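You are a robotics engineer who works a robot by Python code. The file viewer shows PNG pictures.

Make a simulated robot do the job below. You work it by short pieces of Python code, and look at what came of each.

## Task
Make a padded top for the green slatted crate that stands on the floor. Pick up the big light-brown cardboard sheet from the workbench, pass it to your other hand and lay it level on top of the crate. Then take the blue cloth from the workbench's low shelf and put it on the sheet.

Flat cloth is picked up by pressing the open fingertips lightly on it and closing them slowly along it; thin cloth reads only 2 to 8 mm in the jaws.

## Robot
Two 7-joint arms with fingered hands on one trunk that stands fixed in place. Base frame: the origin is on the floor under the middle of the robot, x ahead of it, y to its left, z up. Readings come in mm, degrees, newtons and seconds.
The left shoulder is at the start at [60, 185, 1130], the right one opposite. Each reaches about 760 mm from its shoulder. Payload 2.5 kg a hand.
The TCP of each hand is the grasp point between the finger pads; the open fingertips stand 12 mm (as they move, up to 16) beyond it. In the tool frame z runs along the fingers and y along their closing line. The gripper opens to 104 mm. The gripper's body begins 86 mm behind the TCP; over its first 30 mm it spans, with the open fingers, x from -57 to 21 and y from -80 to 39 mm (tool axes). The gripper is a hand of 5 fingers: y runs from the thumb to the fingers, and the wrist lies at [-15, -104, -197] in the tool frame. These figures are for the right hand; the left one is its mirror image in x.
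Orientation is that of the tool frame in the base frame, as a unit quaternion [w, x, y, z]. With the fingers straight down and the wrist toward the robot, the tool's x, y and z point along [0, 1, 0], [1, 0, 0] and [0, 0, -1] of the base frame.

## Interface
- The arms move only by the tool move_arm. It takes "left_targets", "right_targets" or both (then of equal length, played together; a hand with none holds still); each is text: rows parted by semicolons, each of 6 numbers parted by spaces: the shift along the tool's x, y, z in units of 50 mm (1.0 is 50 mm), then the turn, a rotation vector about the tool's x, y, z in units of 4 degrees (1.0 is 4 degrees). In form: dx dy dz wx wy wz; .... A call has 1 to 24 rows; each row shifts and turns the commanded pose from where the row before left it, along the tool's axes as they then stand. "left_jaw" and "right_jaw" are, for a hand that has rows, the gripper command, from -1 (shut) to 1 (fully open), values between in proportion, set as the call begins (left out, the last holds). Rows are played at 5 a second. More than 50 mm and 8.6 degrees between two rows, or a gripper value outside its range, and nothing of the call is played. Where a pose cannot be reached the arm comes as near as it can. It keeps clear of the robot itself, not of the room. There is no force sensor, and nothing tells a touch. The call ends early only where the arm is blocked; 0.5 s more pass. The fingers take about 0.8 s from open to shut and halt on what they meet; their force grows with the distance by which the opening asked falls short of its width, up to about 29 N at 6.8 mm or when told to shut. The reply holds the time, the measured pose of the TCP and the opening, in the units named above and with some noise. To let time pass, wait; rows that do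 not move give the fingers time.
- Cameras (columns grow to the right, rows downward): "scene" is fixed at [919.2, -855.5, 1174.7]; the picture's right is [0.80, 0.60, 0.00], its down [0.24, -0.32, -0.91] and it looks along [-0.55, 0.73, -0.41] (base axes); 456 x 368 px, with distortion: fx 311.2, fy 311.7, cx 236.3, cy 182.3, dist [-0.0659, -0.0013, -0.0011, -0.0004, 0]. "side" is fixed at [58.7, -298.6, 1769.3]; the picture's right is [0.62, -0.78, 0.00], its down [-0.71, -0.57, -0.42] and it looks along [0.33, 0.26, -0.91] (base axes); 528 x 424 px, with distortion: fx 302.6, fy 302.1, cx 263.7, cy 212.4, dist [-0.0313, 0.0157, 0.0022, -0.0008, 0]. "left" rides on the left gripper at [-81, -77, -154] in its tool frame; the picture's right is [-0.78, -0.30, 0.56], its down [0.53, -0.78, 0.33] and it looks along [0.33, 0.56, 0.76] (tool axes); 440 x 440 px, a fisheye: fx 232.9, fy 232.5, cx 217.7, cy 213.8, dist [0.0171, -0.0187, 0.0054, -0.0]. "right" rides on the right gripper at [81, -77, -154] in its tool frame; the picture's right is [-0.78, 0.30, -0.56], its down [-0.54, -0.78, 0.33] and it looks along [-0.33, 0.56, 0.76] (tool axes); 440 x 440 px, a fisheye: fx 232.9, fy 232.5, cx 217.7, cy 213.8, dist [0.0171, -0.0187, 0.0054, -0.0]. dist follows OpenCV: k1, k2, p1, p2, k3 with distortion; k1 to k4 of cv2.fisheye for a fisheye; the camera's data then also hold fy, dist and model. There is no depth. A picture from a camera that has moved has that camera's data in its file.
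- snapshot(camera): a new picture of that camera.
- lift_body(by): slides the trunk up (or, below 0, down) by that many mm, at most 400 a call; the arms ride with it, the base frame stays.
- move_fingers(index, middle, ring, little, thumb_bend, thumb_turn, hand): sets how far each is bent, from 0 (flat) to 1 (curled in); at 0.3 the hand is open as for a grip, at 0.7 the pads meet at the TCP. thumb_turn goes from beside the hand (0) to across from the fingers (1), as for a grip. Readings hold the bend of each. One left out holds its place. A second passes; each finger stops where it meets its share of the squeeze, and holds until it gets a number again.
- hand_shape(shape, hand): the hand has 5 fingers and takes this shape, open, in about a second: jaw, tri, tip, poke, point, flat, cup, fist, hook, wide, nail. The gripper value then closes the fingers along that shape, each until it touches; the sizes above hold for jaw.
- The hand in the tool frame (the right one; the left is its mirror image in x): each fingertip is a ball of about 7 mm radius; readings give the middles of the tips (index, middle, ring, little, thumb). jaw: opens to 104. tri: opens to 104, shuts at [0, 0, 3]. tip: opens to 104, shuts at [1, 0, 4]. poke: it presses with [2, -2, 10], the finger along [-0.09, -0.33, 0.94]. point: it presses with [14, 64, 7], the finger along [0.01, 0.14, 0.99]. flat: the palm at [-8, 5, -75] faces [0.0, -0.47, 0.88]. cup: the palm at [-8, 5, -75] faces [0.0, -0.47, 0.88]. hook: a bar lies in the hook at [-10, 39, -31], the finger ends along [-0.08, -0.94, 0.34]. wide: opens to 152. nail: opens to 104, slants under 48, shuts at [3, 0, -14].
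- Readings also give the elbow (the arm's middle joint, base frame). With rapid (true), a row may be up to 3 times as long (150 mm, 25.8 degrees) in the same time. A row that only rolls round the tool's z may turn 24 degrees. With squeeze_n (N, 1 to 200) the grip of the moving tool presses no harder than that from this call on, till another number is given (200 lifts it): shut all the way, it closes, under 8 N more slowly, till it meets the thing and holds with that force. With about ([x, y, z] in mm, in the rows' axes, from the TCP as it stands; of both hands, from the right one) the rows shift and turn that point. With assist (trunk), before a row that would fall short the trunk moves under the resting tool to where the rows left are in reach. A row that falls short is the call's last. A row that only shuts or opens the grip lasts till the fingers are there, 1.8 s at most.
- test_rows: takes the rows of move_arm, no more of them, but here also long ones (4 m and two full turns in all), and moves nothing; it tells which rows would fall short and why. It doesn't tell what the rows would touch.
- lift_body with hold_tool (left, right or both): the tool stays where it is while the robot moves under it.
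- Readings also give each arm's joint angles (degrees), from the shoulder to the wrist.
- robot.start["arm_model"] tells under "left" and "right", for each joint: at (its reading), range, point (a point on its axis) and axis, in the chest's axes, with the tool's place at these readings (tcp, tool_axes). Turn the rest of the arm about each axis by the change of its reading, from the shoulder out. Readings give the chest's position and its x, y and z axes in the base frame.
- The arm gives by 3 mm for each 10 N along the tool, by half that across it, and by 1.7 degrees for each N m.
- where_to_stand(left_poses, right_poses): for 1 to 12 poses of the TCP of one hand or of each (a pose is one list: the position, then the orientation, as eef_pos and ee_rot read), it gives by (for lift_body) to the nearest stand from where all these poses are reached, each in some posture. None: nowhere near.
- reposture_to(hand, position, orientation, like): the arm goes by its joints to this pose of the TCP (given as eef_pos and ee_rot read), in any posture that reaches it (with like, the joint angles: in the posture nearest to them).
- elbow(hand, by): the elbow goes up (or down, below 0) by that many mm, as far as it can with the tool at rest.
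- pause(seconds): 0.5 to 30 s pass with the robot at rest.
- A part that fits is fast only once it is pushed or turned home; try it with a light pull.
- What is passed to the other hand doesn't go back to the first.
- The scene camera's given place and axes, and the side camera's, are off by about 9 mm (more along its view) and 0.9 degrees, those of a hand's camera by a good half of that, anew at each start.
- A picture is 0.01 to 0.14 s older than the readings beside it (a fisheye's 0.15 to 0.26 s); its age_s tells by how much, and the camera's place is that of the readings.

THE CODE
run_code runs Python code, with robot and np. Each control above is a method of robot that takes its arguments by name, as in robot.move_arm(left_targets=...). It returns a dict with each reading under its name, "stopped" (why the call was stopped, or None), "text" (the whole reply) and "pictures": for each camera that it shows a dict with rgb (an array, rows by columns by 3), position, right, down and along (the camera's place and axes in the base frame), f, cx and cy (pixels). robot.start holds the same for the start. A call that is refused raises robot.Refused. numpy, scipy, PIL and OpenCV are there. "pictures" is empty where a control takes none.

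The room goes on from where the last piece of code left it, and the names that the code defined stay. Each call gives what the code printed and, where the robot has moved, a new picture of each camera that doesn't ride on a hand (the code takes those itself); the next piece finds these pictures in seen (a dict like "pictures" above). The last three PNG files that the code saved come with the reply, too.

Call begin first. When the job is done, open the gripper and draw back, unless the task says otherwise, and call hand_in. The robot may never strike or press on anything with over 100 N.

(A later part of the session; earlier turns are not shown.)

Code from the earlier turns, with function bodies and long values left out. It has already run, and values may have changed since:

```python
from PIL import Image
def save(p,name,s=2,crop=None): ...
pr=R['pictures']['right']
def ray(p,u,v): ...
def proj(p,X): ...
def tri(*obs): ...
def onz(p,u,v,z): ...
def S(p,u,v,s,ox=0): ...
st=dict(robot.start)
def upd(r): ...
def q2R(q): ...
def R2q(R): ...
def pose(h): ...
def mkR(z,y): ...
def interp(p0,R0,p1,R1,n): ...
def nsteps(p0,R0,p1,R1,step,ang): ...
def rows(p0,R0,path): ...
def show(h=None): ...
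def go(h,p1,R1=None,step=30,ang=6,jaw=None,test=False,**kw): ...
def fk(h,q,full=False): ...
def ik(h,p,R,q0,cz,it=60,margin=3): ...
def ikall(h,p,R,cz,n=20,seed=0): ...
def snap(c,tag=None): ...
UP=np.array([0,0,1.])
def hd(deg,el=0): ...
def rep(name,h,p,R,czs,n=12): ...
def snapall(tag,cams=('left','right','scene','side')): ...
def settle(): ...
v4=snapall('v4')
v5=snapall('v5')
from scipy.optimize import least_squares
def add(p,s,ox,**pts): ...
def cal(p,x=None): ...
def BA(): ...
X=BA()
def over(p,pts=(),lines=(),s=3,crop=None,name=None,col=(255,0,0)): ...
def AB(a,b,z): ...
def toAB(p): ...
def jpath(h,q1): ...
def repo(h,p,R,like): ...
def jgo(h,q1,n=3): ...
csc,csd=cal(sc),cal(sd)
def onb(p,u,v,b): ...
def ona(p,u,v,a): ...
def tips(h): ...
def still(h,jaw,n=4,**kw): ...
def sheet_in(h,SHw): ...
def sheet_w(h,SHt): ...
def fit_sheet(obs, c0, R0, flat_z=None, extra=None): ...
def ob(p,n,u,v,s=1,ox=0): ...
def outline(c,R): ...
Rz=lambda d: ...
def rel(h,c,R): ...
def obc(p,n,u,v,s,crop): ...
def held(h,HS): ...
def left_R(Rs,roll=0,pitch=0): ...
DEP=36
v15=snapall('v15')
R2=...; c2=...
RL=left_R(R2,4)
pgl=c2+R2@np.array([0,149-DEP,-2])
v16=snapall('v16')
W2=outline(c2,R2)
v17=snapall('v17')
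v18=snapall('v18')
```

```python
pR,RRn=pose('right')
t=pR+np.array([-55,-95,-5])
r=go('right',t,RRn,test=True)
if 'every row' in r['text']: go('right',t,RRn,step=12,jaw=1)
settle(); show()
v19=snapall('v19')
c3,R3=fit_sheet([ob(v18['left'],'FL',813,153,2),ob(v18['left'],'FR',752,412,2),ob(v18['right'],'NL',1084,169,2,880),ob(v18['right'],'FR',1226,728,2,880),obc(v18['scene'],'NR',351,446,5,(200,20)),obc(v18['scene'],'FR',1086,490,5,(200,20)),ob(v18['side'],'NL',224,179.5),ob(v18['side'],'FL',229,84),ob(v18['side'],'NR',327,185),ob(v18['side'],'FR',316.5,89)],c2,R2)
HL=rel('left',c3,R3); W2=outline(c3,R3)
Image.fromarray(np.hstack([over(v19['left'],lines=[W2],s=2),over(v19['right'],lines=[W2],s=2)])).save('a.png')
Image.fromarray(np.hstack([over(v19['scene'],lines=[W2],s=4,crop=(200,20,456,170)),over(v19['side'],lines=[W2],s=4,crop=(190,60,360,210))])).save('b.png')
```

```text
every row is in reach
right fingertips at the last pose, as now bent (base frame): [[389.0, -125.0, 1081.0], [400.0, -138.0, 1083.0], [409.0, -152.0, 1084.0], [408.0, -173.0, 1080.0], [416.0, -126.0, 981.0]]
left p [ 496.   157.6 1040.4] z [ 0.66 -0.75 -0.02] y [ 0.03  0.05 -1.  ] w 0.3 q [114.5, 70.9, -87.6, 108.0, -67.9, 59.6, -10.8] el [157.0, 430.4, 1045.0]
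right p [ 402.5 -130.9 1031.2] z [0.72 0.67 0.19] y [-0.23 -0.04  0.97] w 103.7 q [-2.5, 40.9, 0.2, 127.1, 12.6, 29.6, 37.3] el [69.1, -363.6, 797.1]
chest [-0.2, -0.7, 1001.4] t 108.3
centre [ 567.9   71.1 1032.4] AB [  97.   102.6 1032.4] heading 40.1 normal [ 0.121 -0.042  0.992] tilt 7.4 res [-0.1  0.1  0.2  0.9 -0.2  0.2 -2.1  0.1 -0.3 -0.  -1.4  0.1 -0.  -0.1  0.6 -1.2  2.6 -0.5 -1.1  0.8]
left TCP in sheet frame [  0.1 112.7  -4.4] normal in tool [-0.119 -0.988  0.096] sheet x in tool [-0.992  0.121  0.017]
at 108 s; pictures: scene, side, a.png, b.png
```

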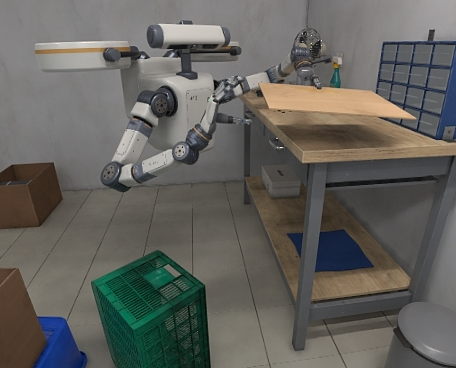

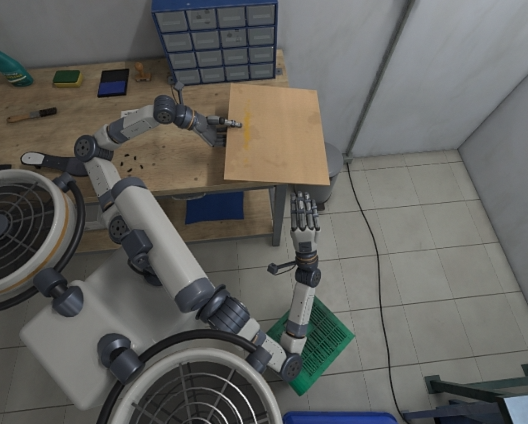

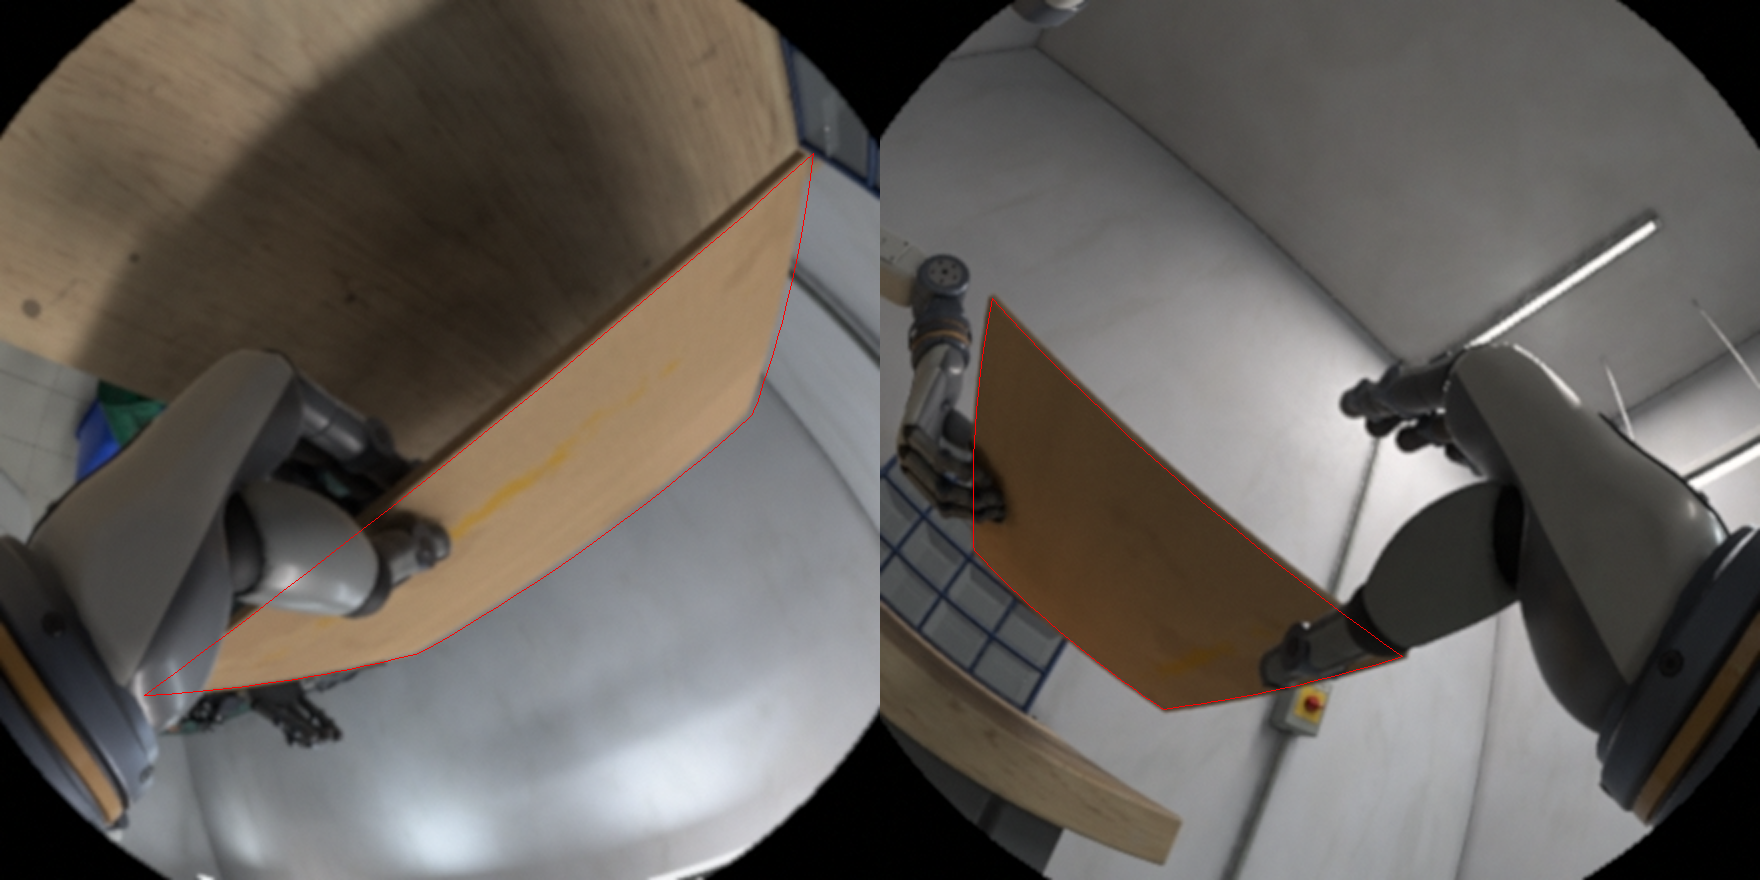

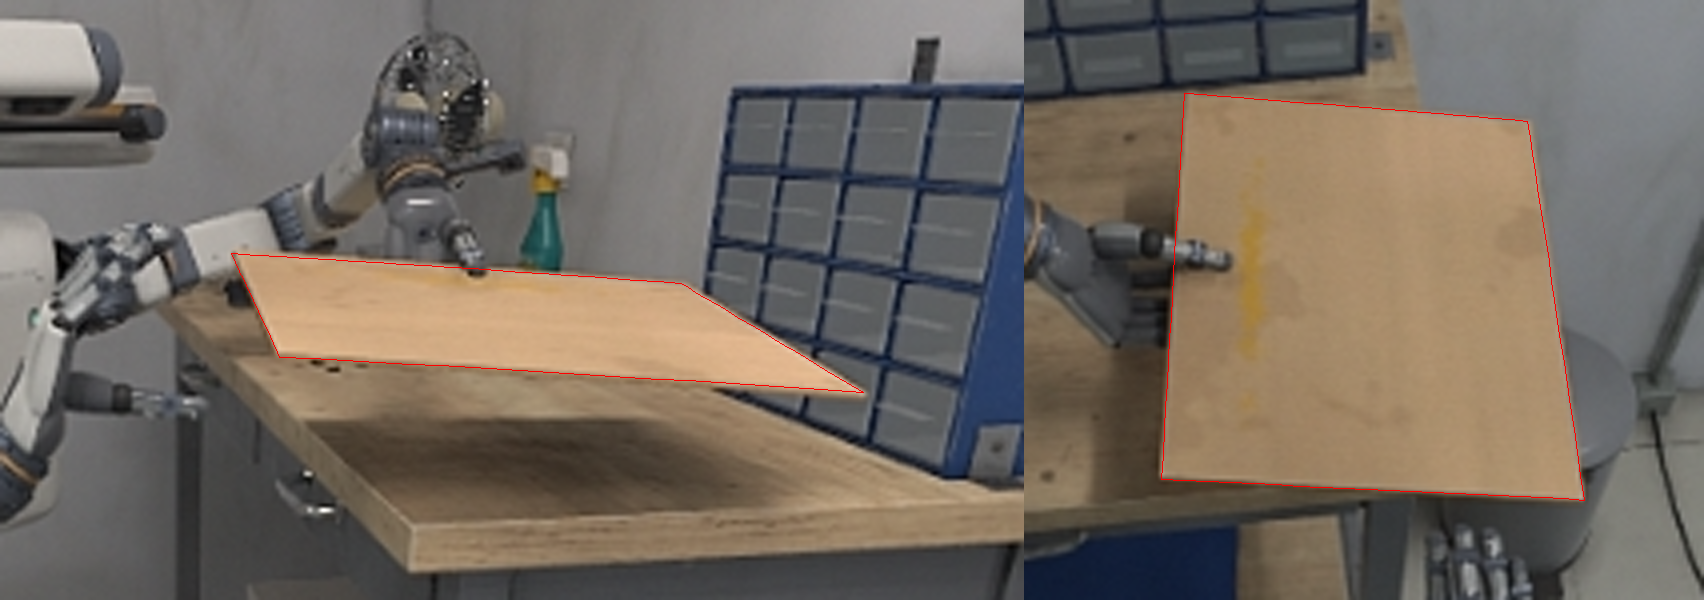

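```python
def sym(p,uvR,uvL,x0):
    s=least_squares(lambda x:np.r_[proj(p,[x[0],-x[1],x[2]])[0]-uvR,proj(p,[x[0],x[1],x[2]])[0]-uvL],x0); return s.x.round(),s.fun.round(1)
print('chest bottom front',sym(csc,np.array([555,368])/3,np.array([638,345])/3,[120,120,880]),'cz 1131')
print('panel bottom',sym(csc,np.array([562,314])/3,np.array([631,298])/3,[120,80,950]))
print('box corner',tri(S(csc,52,803,3),S(cal(v4['right']),1444,741,2,880),S(cal(v5['right']),1414,453,2)) if 0 else tri(S(csc,52,803,3),S(cal(v4['right']),1444,741,2,880),S(cal(v5['right']),1414,453,2,880)))
print('box corner alt',tri(S(csc,52,803,3),S(cal(v4['right']),1415,795,2,880)),tri(S(cal(v4['right']),1444,741,2,880),S(cal(v5['right']),1414,453,2,880)),tri(S(cal(v4['right']),1444,741,2,880),S(cal(pr),1420,851,2,880)))
Rp=mkR(hd(-20,-50),hd(-20,40)); pp=[480,-430,1001+60]
for m,qq,el in ikall('right',pp,Rp,1001,30): print(round(m),qq.round(),el.round())
```

```text
chest bottom front (array([ 98.,  77., 923.]), array([-0.1, -0.3,  0.1,  0.3])) cz 1131
panel bottom (array([101.,  62., 986.]), array([-0.1, -0.4,  0.1,  0.4]))
box corner (array([ 209.1, -727.2,  749. ]), [10.3, 31.6, 32.9])
box corner alt (array([ 144.9, -722.1,  709.5]), [11.5, 11.5]) (array([ 303.9, -474.9,  984.3]), [12.5, 12.5]) (array([ 218.2, -782.9,  730.1]), [1.8, 1.8])
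30 [ 26. 115. -11. 114.  55. -41.  65.] [  29. -431. 1109.]
29 [  32.   80.    9.  114. -133.   70. -143.] [ 101. -451.  972.]
29 [  32.   79.    9.  114. -133.   71. -143.] [ 103. -451.  971.]
28 [  24.  119.  -12.  114. -125.   38. -111.] [  25. -423. 1125.]
22 [  38.   70.   10.  114. -137.   77. -150.] [ 129. -440.  943.]
20 [-46.  89.  79. 114.  51. -62.  45.] [  74. -455. 1009.]
15 [  42.   61.   12.  114. -141.   84. -157.] [ 158. -424.  920.]
10 [ 160.   -7.  127.  114.  -55.  -42. -118.] [ 162. -167. 1251.]
8 [148. -15. 114. 114. 126.  54.  74.] [ 209. -134. 1221.]
8 [ 87.  -8.  54. 114. 156.  96. 123.] [ 330. -164.  997.]
5 [165.  -4. 131. 114. 126.  37.  57.] [ 144. -183. 1259.]
5 [ 14. 142. -21. 114.  37. -19. 106.] [  28. -355. 1209.]
4 [ 166.   91. -132.  114.   51.  -63.   44.] [  75. -455. 1006.]
3 [-63.  89.  96. 114.  51. -62.  45.] [  73. -455. 1010.]
3 [-63.  89.  96. 114.  51. -62.  45.] [  73. -455. 1010.]
3 [167.  -2. 133. 114. 126.  35.  54.] [ 134. -191. 1261.]
at 108 s; pictures: none, as the robot has not moved
```

```python
qp,e=ik('right',pp,Rp,[30,90,0,114,52,-60,48],1001); print(qp.round(),e); jpath('right',qp)
pR,RRn=pose('right')
r=go('right',[400,-250,1030],RRn,test=True)
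```

```text
[ 38.  97. -10. 114.  53. -57.  50.] 0.001087469984380385
0.0 [ 403. -131. 1032.] AB [  71. -157. 1032.] el [  71. -362.  797.]
0.17 [ 454. -146. 1026.] AB [  24. -132. 1026.] el [  93. -392.  830.]
0.33 [ 496. -176. 1021.] AB [ -27. -123. 1020.] el [ 106. -417.  870.]
0.5 [ 525. -224. 1019.] AB [ -81. -136. 1019.] el [ 110. -436.  913.]
0.67 [ 535. -287. 1026.] AB [-133. -173. 1026.] el [ 102. -449.  957.]
0.83 [ 521. -358. 1040.] AB [-174. -234. 1040.] el [  85. -455.  998.]
1.0 [ 480. -430. 1061.] AB [-195. -314. 1061.] el [  59. -454. 1035.]
every row is in reach
right fingertips at the last pose, as now bent (base frame): [[385.0, -245.0, 1087.0], [397.0, -257.0, 1089.0], [406.0, -272.0, 1090.0], [403.0, -296.0, 1086.0], [415.0, -246.0, 971.0]]
at 108 s; pictures: scene, side
```

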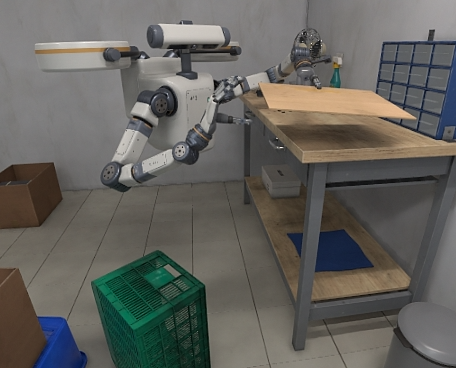

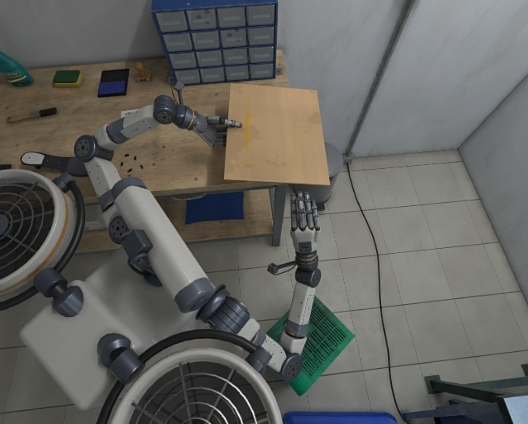

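```python
go('right',[400,-250,1030],RRn,step=20); show('right')
Rt=mkR(hd(0,0),UP)
r=go('right',[520,-400,1030],Rt,test=True)
if 'every row' in r['text']: go('right',[520,-400,1030],Rt,step=20,ang=5)
show('right'); jpath('right',qp)
```

```text
right p [ 401.8 -249.1 1029.7] z [0.72 0.67 0.19] y [-0.23 -0.04  0.97] w 103.7 q [-13.9, 51.5, 19.6, 112.4, 17.4, 48.7, 51.5] el [39.9, -399.2, 839.5]
chest [0.6, -0.2, 999.0] t 109.8
every row is in reach
right fingertips at the last pose, as now bent (base frame): [[522.0, -394.0, 1088.0], [523.0, -411.0, 1088.0], [520.0, -428.0, 1088.0], [501.0, -443.0, 1085.0], [521.0, -400.0, 969.0]]
right p [ 520.3 -398.2 1029.4] z [ 1.  0. -0.] y [ 0. -0.  1.] w 103.7 q [3.6, 43.3, 21.9, 104.9, 14.0, 8.9, 33.8] el [92.8, -376.6, 807.7]
chest [0.7, -0.2, 999.0] t 112.4
0.0 [ 519. -398. 1028.] AB [-200. -263. 1028.] el [  91. -376.  809.]
0.17 [ 538. -380. 1055.] AB [-201. -237. 1055.] el [ 105. -402.  843.]
0.33 [ 549. -367. 1070.] AB [-199. -221. 1070.] el [ 112. -423.  881.]
0.5 [ 550. -364. 1076.] AB [-198. -218. 1076.] el [ 111. -439.  921.]
0.67 [ 540. -374. 1074.] AB [-198. -232. 1074.] el [ 101. -450.  961.]
0.83 [ 518. -397. 1067.] AB [-198. -264. 1067.] el [  84. -455.  999.]
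1.0 [ 480. -430. 1059.] AB [-195. -314. 1059.] el [  59. -454. 1033.]
at 112 s; pictures: scene, side
```

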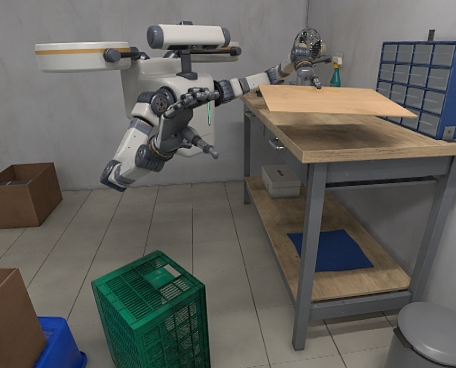

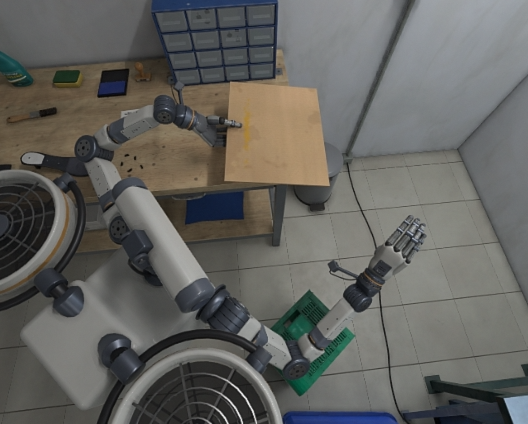

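```python
ok=jgo('right',qp,3); show('right')
def left_for(c,Rs):
    R=Rs@HL[1].T; return np.array(c)-R@HL[0],R
pL,RL=left_for([568,71,1045],Rz(40))
go('left',pL,RL,step=5,ang=1.2); show('left')
r=upd(robot.lift_body(by=230,hold_tool='left')); print(r['stopped']); settle(); show()
def view(tag,W=None,h='left',HH=None):
    v=snapall(tag); L=[] if W is None else W
    Image.fromarray(np.hstack([over(v['left'],lines=L,s=2),over(v['right'],lines=L,s=2)])).save('a.png')
    a=over(v['scene'],lines=L,s=2); b=over(v['side'],lines=L,s=2); a=np.vstack([a,np.zeros((b.shape[0]-a.shape[0],a.shape[1],3),np.uint8)])
    Image.fromarray(np.hstack([a,b])).save('b.png'); return v
CR=[X['A'],X['B'],X['C'],X['D'],X['A']]
v20=view('v20',[outline(*held('left',HL)),CR])
```

```text
0.3333333333333333 [ 15.  61.  11. 108.  27. -13.  39.] [15.6, 60.7, 11.3, 107.6, 28.0, -13.1, 37.9]
0.6666666666666666 [ 27.  79.   1. 111.  40. -35.  45.] [27.8, 86.1, -6.2, 110.9, 34.2, -30.3, 56.9]
REFUSED it found no way there; nothing moved
right p [ 541.1 -373.6 1073.6] z [ 0.85 -0.02 -0.53] y [ 0.53 -0.07  0.84] w 103.7 q [27.8, 86.1, -6.2, 110.9, 34.2, -30.3, 56.9] el [87.2, -453.1, 992.7]
chest [0.6, -0.2, 1001.6] t 115.2
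left p [ 495.5  156.7 1040.8] z [ 0.65 -0.75  0.1 ] y [ 0.15  0.01 -0.99] w 0.3 q [114.7, 75.1, -91.4, 113.4, -70.6, 49.2, -12.8] el [143.8, 441.1, 1040.4]
chest [0.5, -0.1, 1001.6] t 116.7
None
left p [ 495.1  157.1 1040.8] z [ 0.66 -0.75  0.1 ] y [ 0.16  0.   -0.99] w 0.3 q [88.0, 75.6, -111.2, 115.4, -91.3, 10.5, -18.5] el [147.8, 441.5, 1216.0]
right p [ 540.3 -374.9 1304.3] z [ 0.85 -0.02 -0.53] y [ 0.53 -0.07  0.84] w 103.7 q [35.0, 86.7, -12.8, 110.5, 35.5, -30.4, 56.4] el [87.3, -454.0, 1223.3]
chest [0.8, 0.0, 1226.8] t 121.3
at 121 s; pictures: scene, side, a.png, b.png
```

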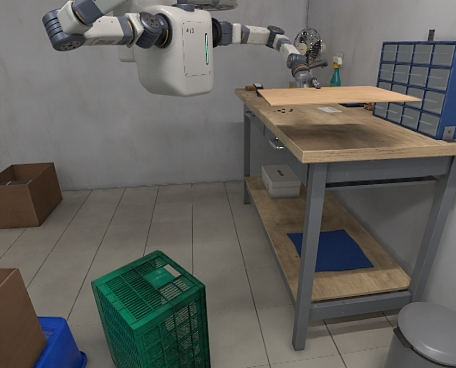

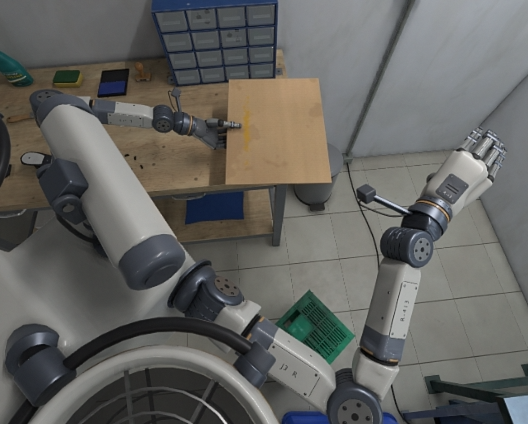

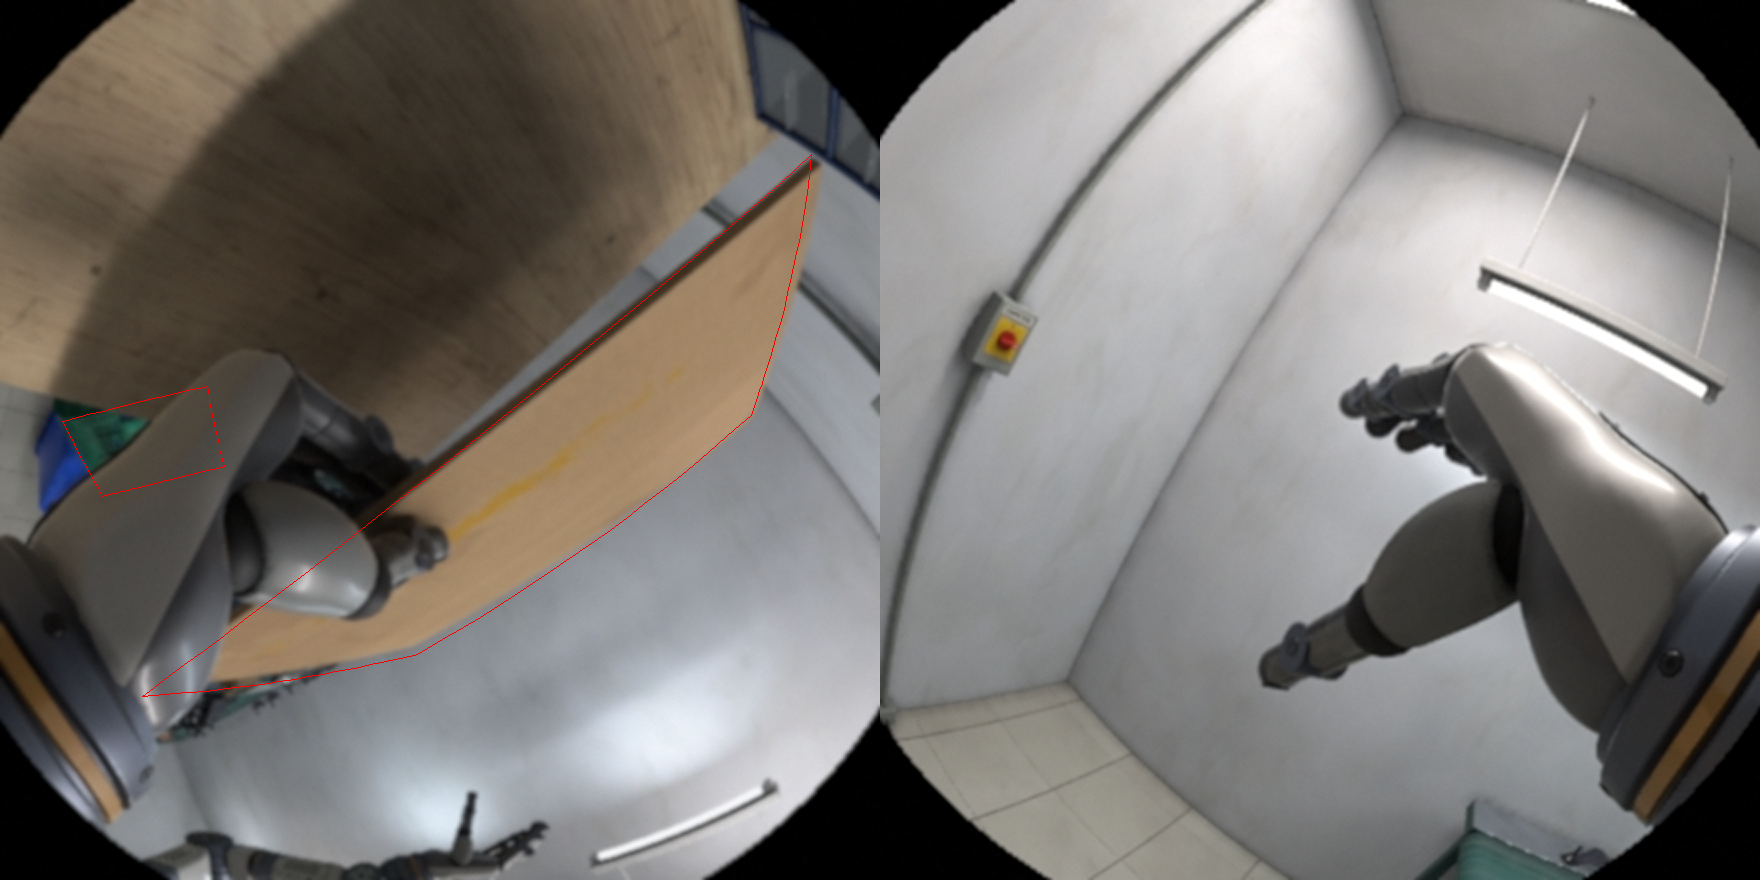

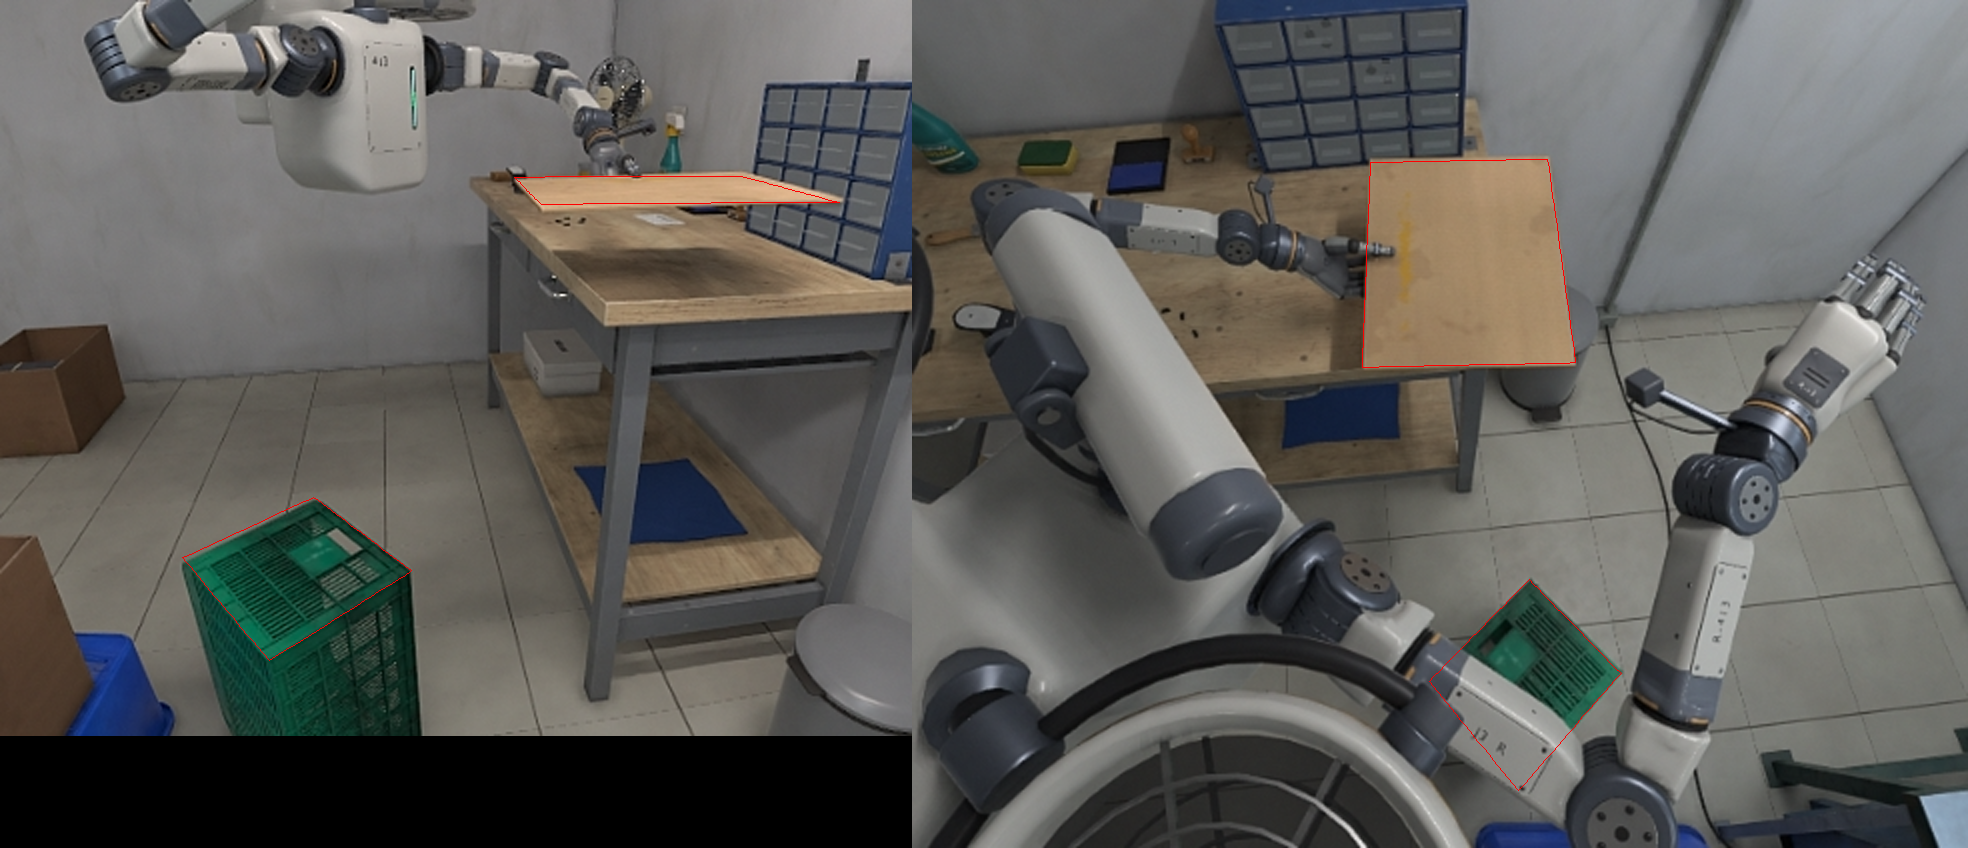

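```python
HC=-7.4
pL,RL=left_for([390,-310,1030],Rz(HC)); print(pL)
r=go('left',pL,RL,test=True)
if 'every row' in r['text']: go('left',pL,RL,step=12,ang=1.5)
settle(); show(); print(st['left_fingertips'])
v21=view('v21',[outline(*held('left',HL)),CR])
```

```text
[ 404.614 -198.262 1025.613]
every row is in reach
left fingertips at the last pose, as now bent (base frame): [[409.0, -203.0, 1021.0], [393.0, -201.0, 1019.0], [376.0, -195.0, 1019.0], [364.0, -180.0, 1018.0], [402.0, -199.0, 1034.0]]
left p [ 403.4 -198.7 1025.9] z [-0.11 -0.99  0.1 ] y [ 0.11 -0.11 -0.99] w 0.3 q [74.8, 18.4, -95.5, 91.0, -70.8, 26.6, -48.3] el [313.6, 251.4, 1156.1]
right p [ 540.6 -374.6 1304.1] z [ 0.85 -0.02 -0.53] y [ 0.53 -0.06  0.85] w 103.7 q [34.5, 86.8, -12.6, 110.7, 35.0, -30.3, 56.9] el [87.4, -454.4, 1223.2]
chest [1.0, -1.1, 1227.3] t 129.1
[[-5.7, 5.5, 4.1], [10.0, 5.1, 4.4], [27.3, 3.0, 0.3], [42.1, 1.0, -12.4], [0.3, -8.8, 1.8]]
at 129 s; pictures: scene, side, a.png, b.png
```

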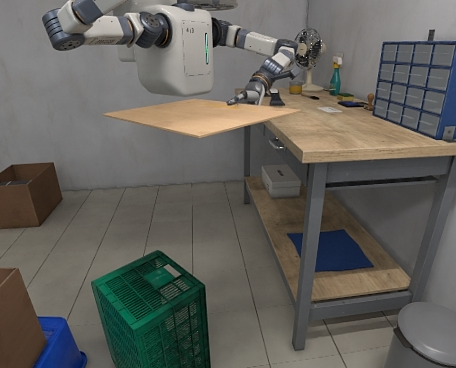

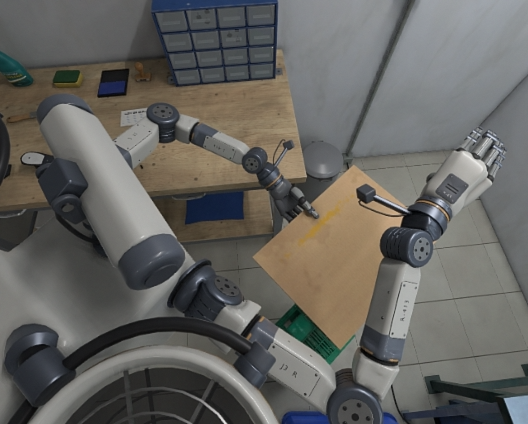

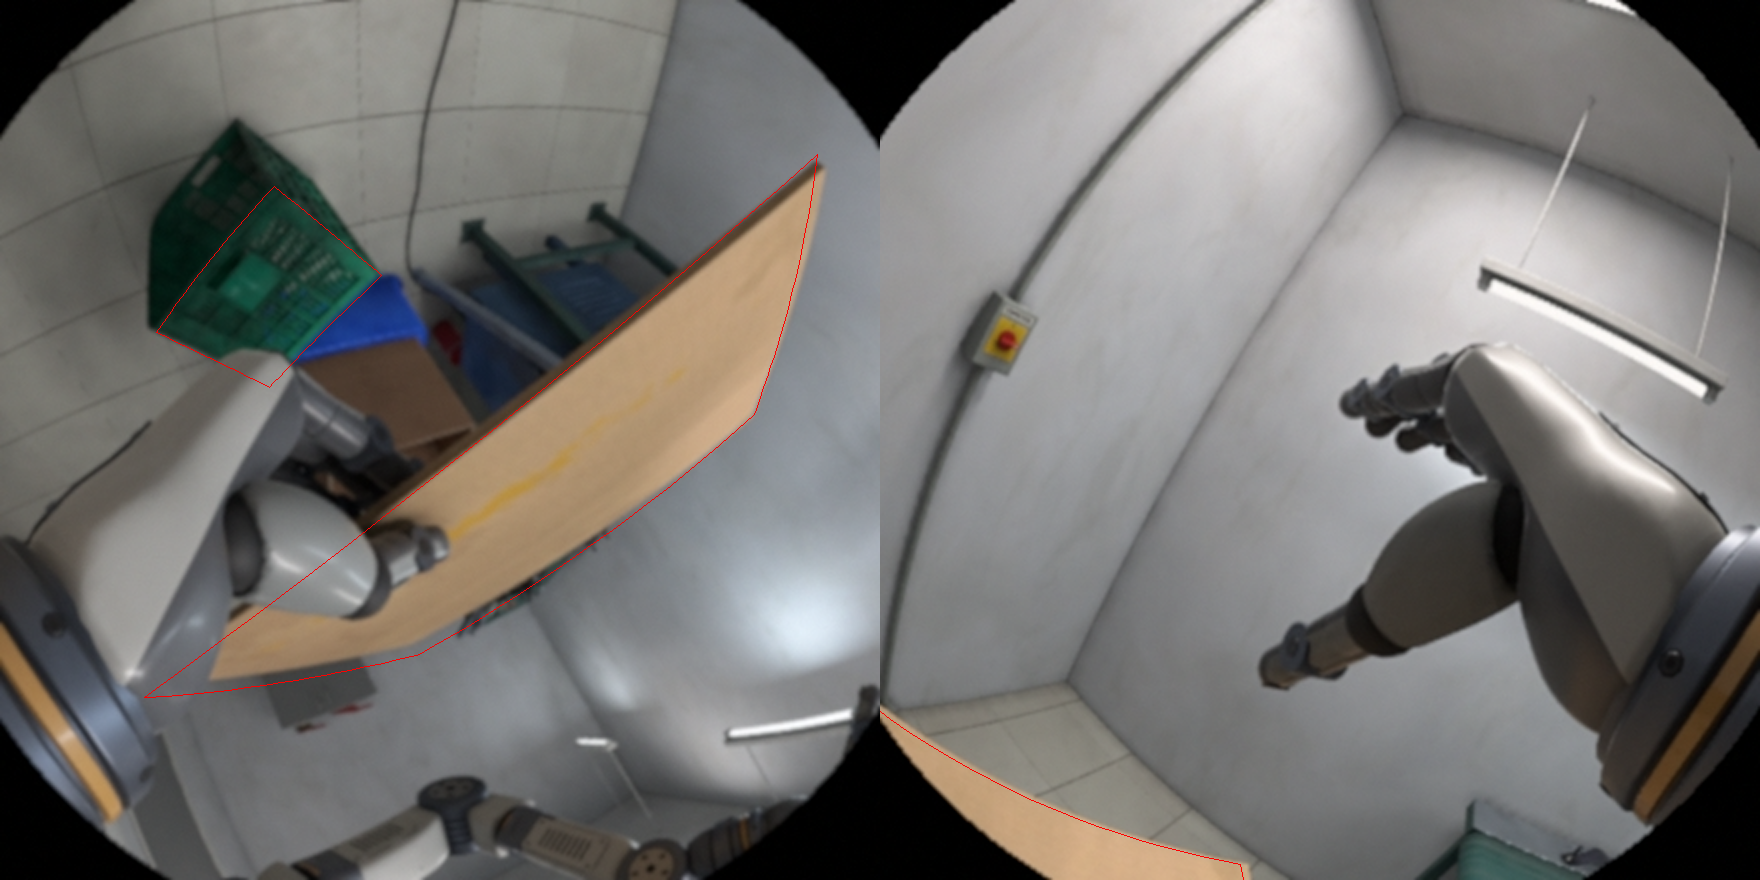

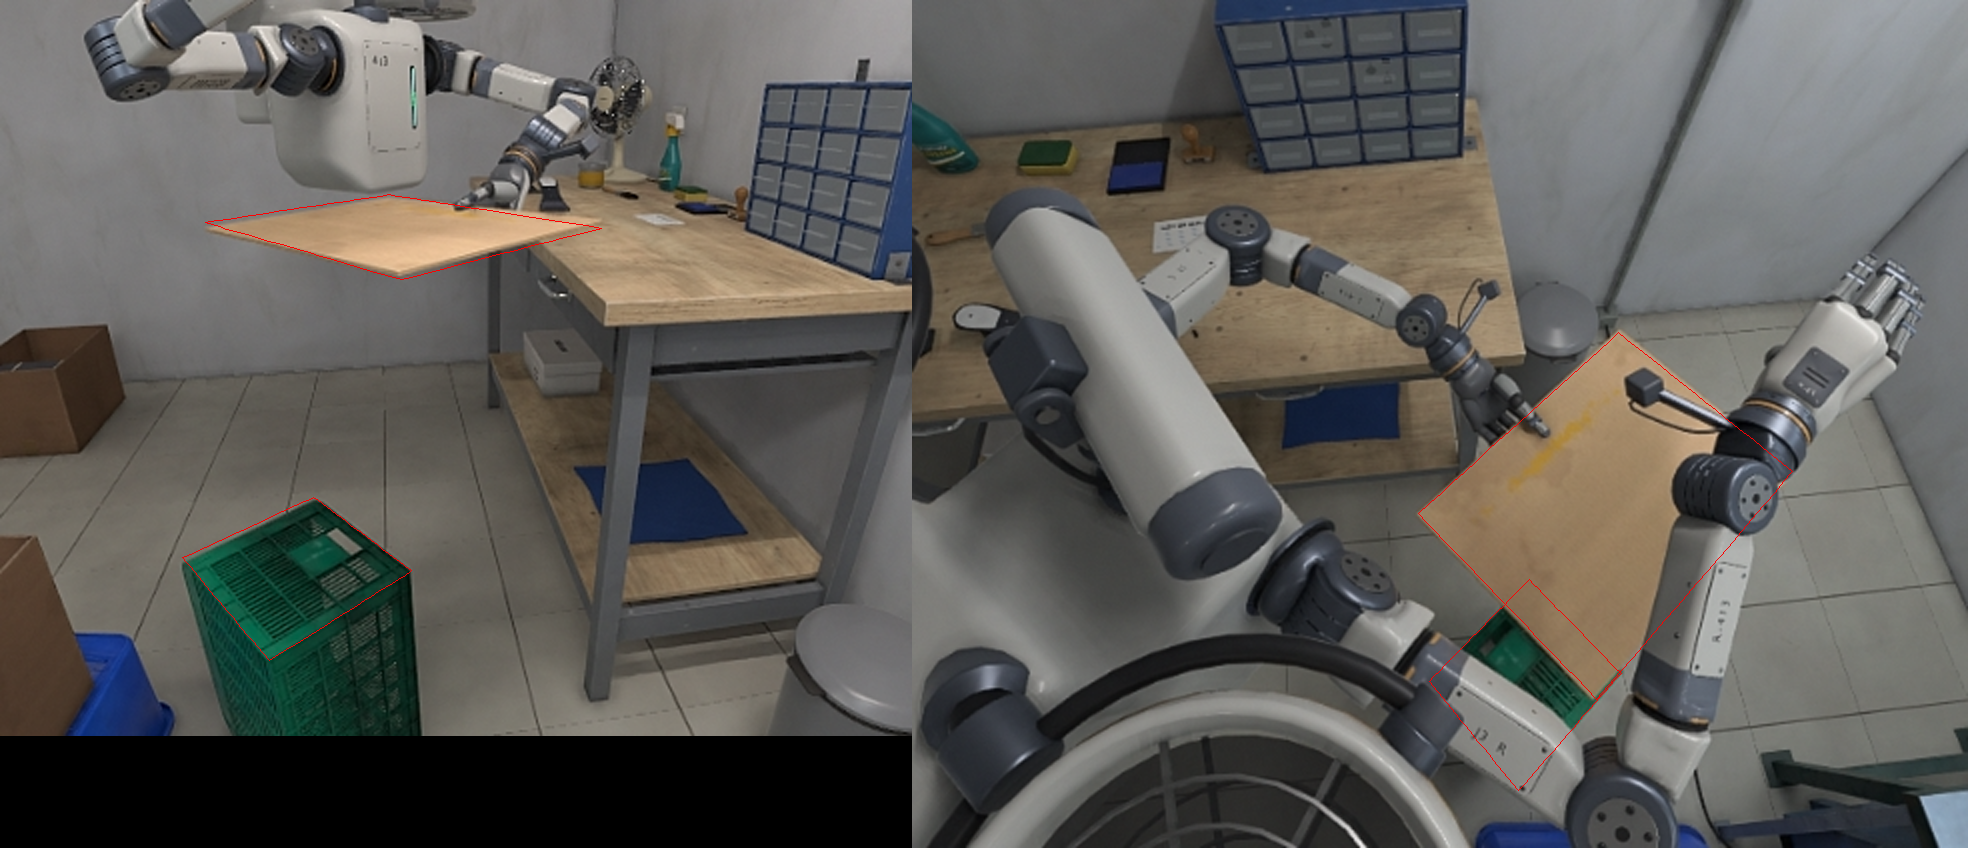

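```python
cC=(X['A']+X['B']+X['C']+X['D'])/4; eN=hd(HC+90); eE=hd(HC); print(cC)
pL,RL=left_for([*(cC+eN*36)[:2],790],Rz(HC)); print(pL)
r=go('left',pL,RL,test=True)
if 'every row' in r['text']: go('left',pL,RL,step=14,ang=1.5)
settle(); show(); print('elbow AB',toAB(st['left_elbow']))
v22=view('v22',[outline(*held('left',HL)),CR])
```

```text
[ 200.354 -399.244  465.23 ]
[ 219.605 -251.806  785.613]
every row is in reach
left fingertips at the last pose, as now bent (base frame): [[226.0, -257.0, 782.0], [209.0, -255.0, 780.0], [193.0, -249.0, 779.0], [180.0, -234.0, 778.0], [219.0, -252.0, 794.0]]
left p [ 219.4 -251.7  785.6] z [-0.11 -0.99  0.1 ] y [ 0.11 -0.11 -0.99] w 0.3 q [33.2, 3.5, -104.7, 71.6, -127.8, 5.1, -26.1] el [203.2, 181.2, 997.3]
right p [ 540.6 -374.6 1304.1] z [ 0.85 -0.02 -0.53] y [ 0.53 -0.06  0.85] w 103.7 q [34.3, 86.9, -12.6, 110.7, 34.7, -30.2, 57.3] el [87.7, -454.8, 1223.2]
chest [1.0, -1.1, 1227.8] t 134.3
elbow AB [432.7 -77.5 997.3]
at 134 s; pictures: scene, side, a.png, b.png
```

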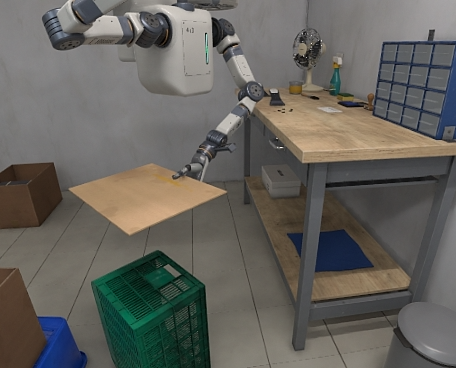

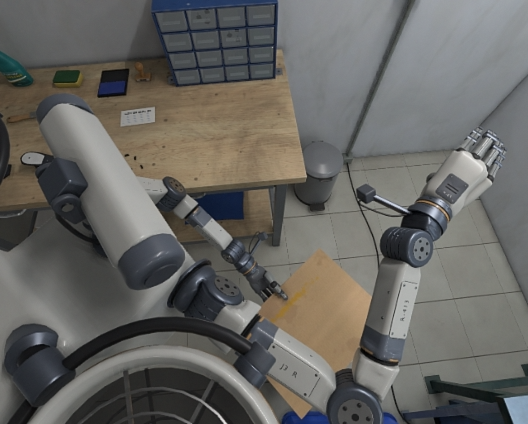

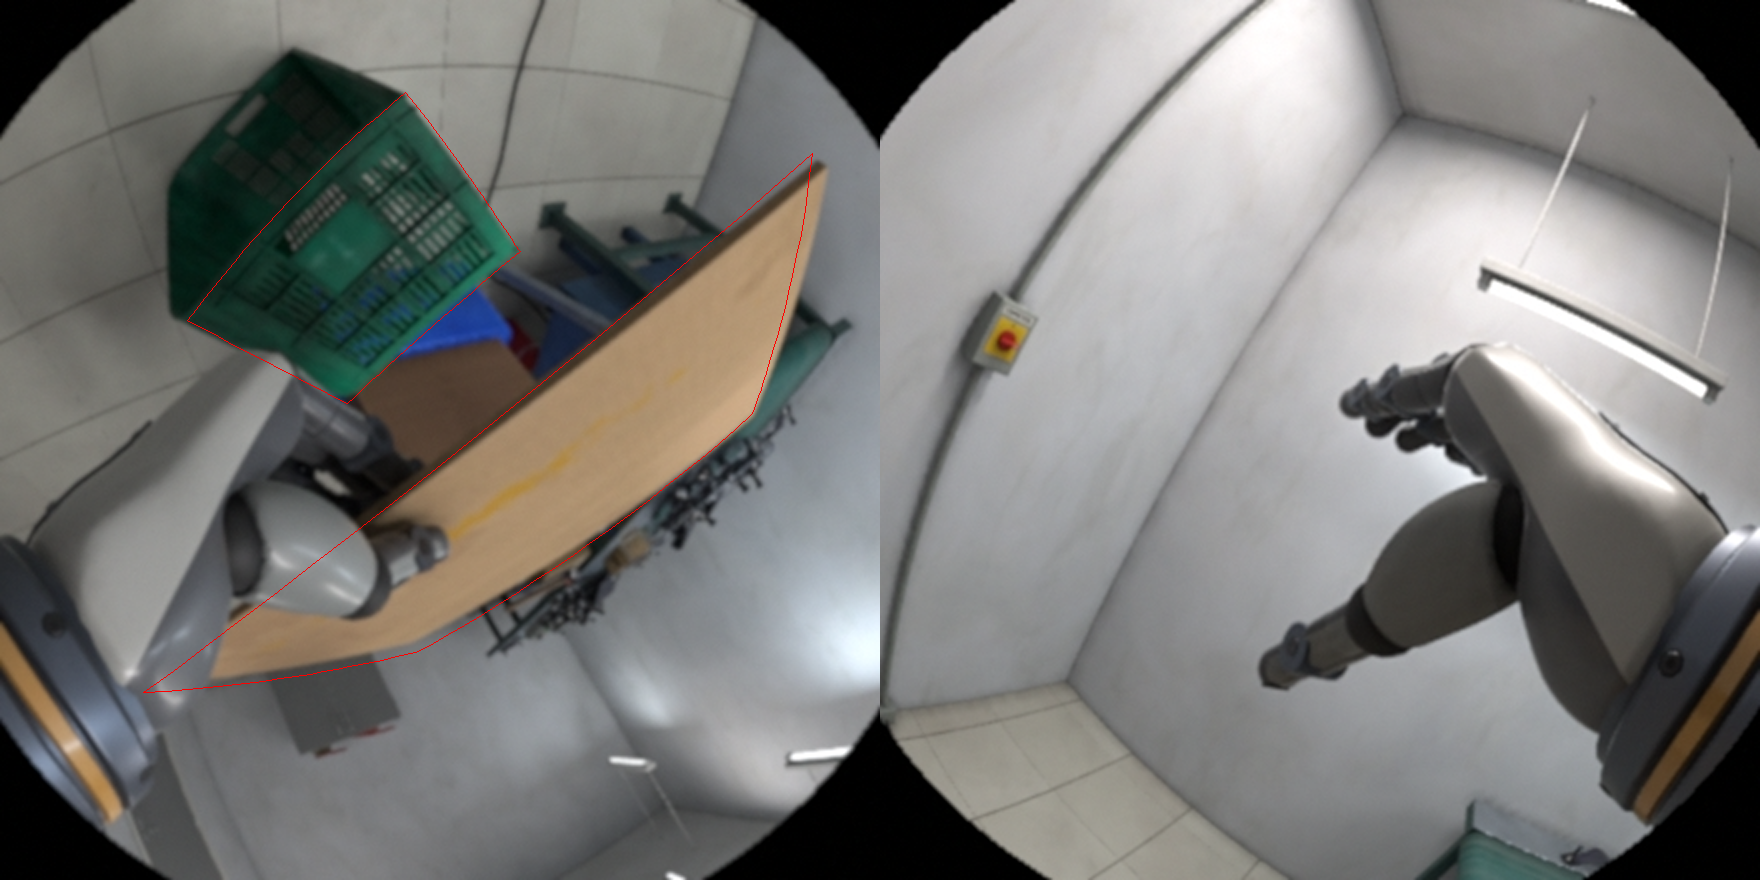

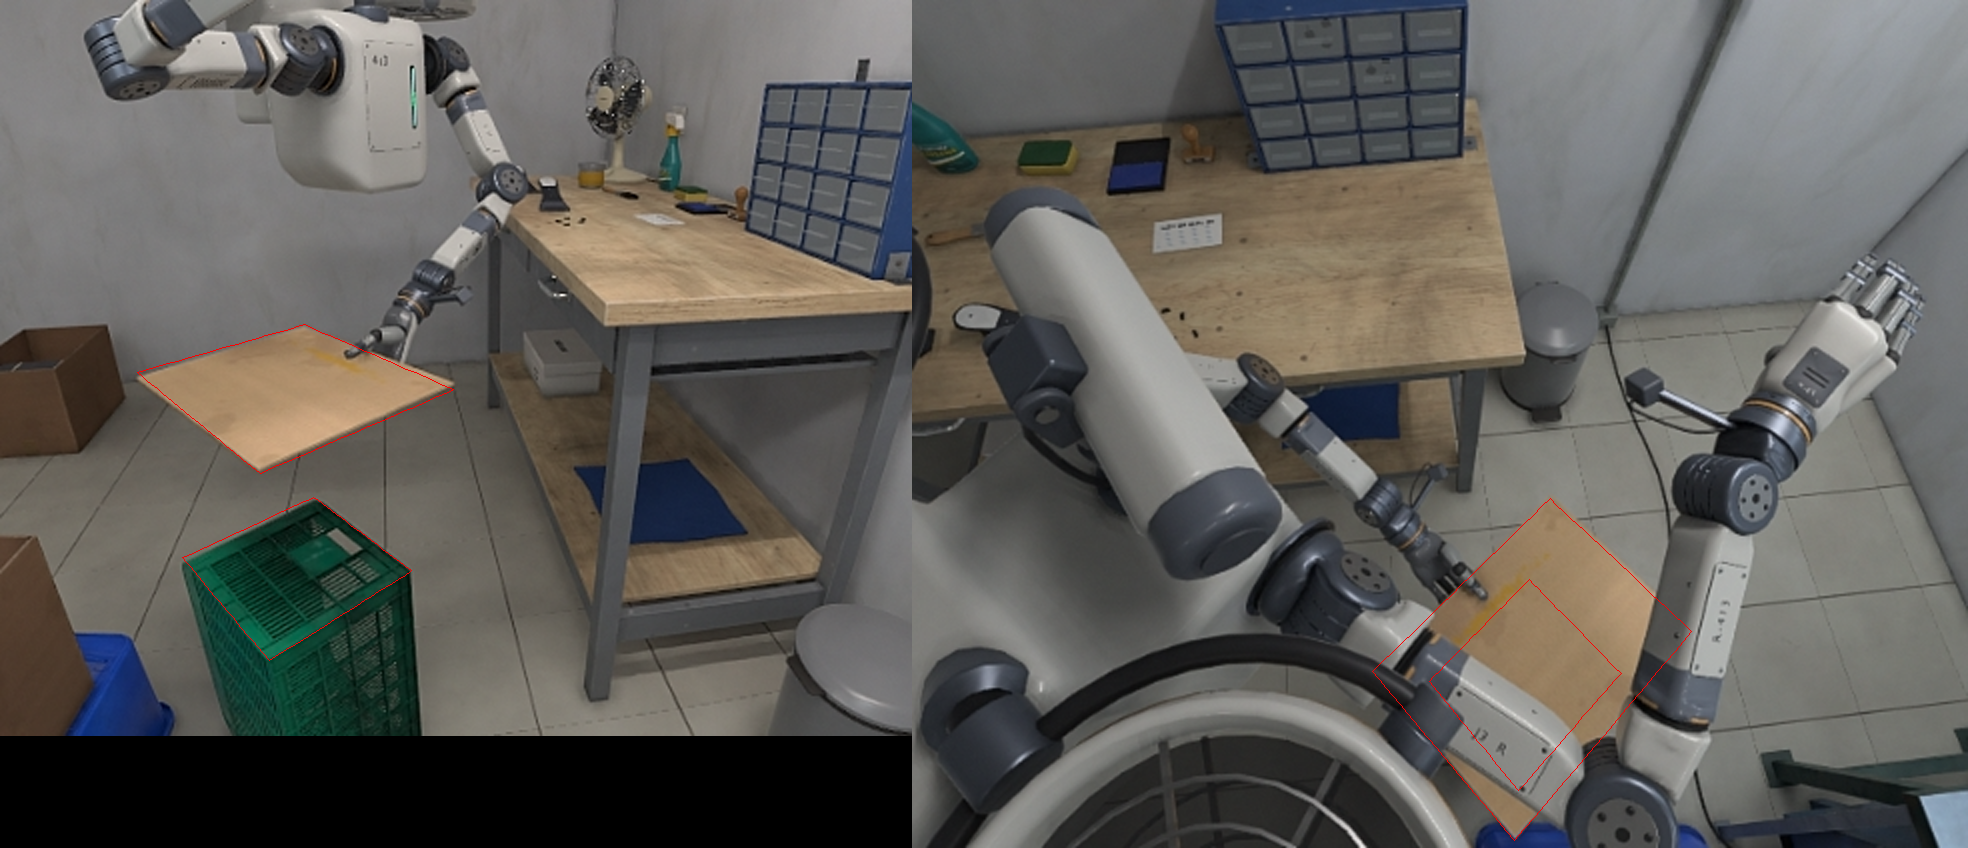

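```python
r=upd(robot.elbow(hand='left',by=-25)); show('left'); print('elbow AB',toAB(st['left_elbow']))
if toAB(st['left_elbow'])[1]<-85:
    for k in range(3):
        r=upd(robot.lift_body(by=-75)); print(r['stopped'],st['chest position'],toAB(st['left_elbow']))
        if r['stopped']: break
settle(); show()
v23=view('v23',[outline(*held('left',HL)),CR])
```

```text
left p [ 219.2 -251.5  785.4] z [-0.11 -0.99  0.1 ] y [ 0.11 -0.11 -0.99] w 0.3 q [23.2, 4.8, -89.5, 71.6, -111.3, 14.6, -57.1] el [166.9, 188.3, 977.5]
chest [0.9, -1.1, 1227.8] t 135.4
elbow AB [463.4 -98.1 977.5]
None [-0.6, -0.1, 1153.7] [ 465.8 -101.   902.4]
None [0.7, -0.5, 1077.5] [465.6 -98.8 827.1]
None [-0.5, 0.4, 1003.6] [ 464.6 -101.   751.2]
left p [ 220.4 -251.9  561.1] z [-0.11 -0.99  0.1 ] y [ 0.11 -0.11 -0.99] w 0.3 q [22.6, 4.7, -88.7, 71.4, -111.1, 15.0, -58.1] el [164.0, 187.1, 751.2]
right p [ 539.6 -373.6 1079.4] z [ 0.85 -0.02 -0.53] y [ 0.53 -0.06  0.85] w 103.7 q [34.7, 87.2, -13.1, 110.7, 34.6, -30.0, 57.6] el [87.2, -452.6, 999.2]
chest [-0.5, 0.4, 1003.6] t 140.3
at 140 s; pictures: scene, side, a.png, b.png
```

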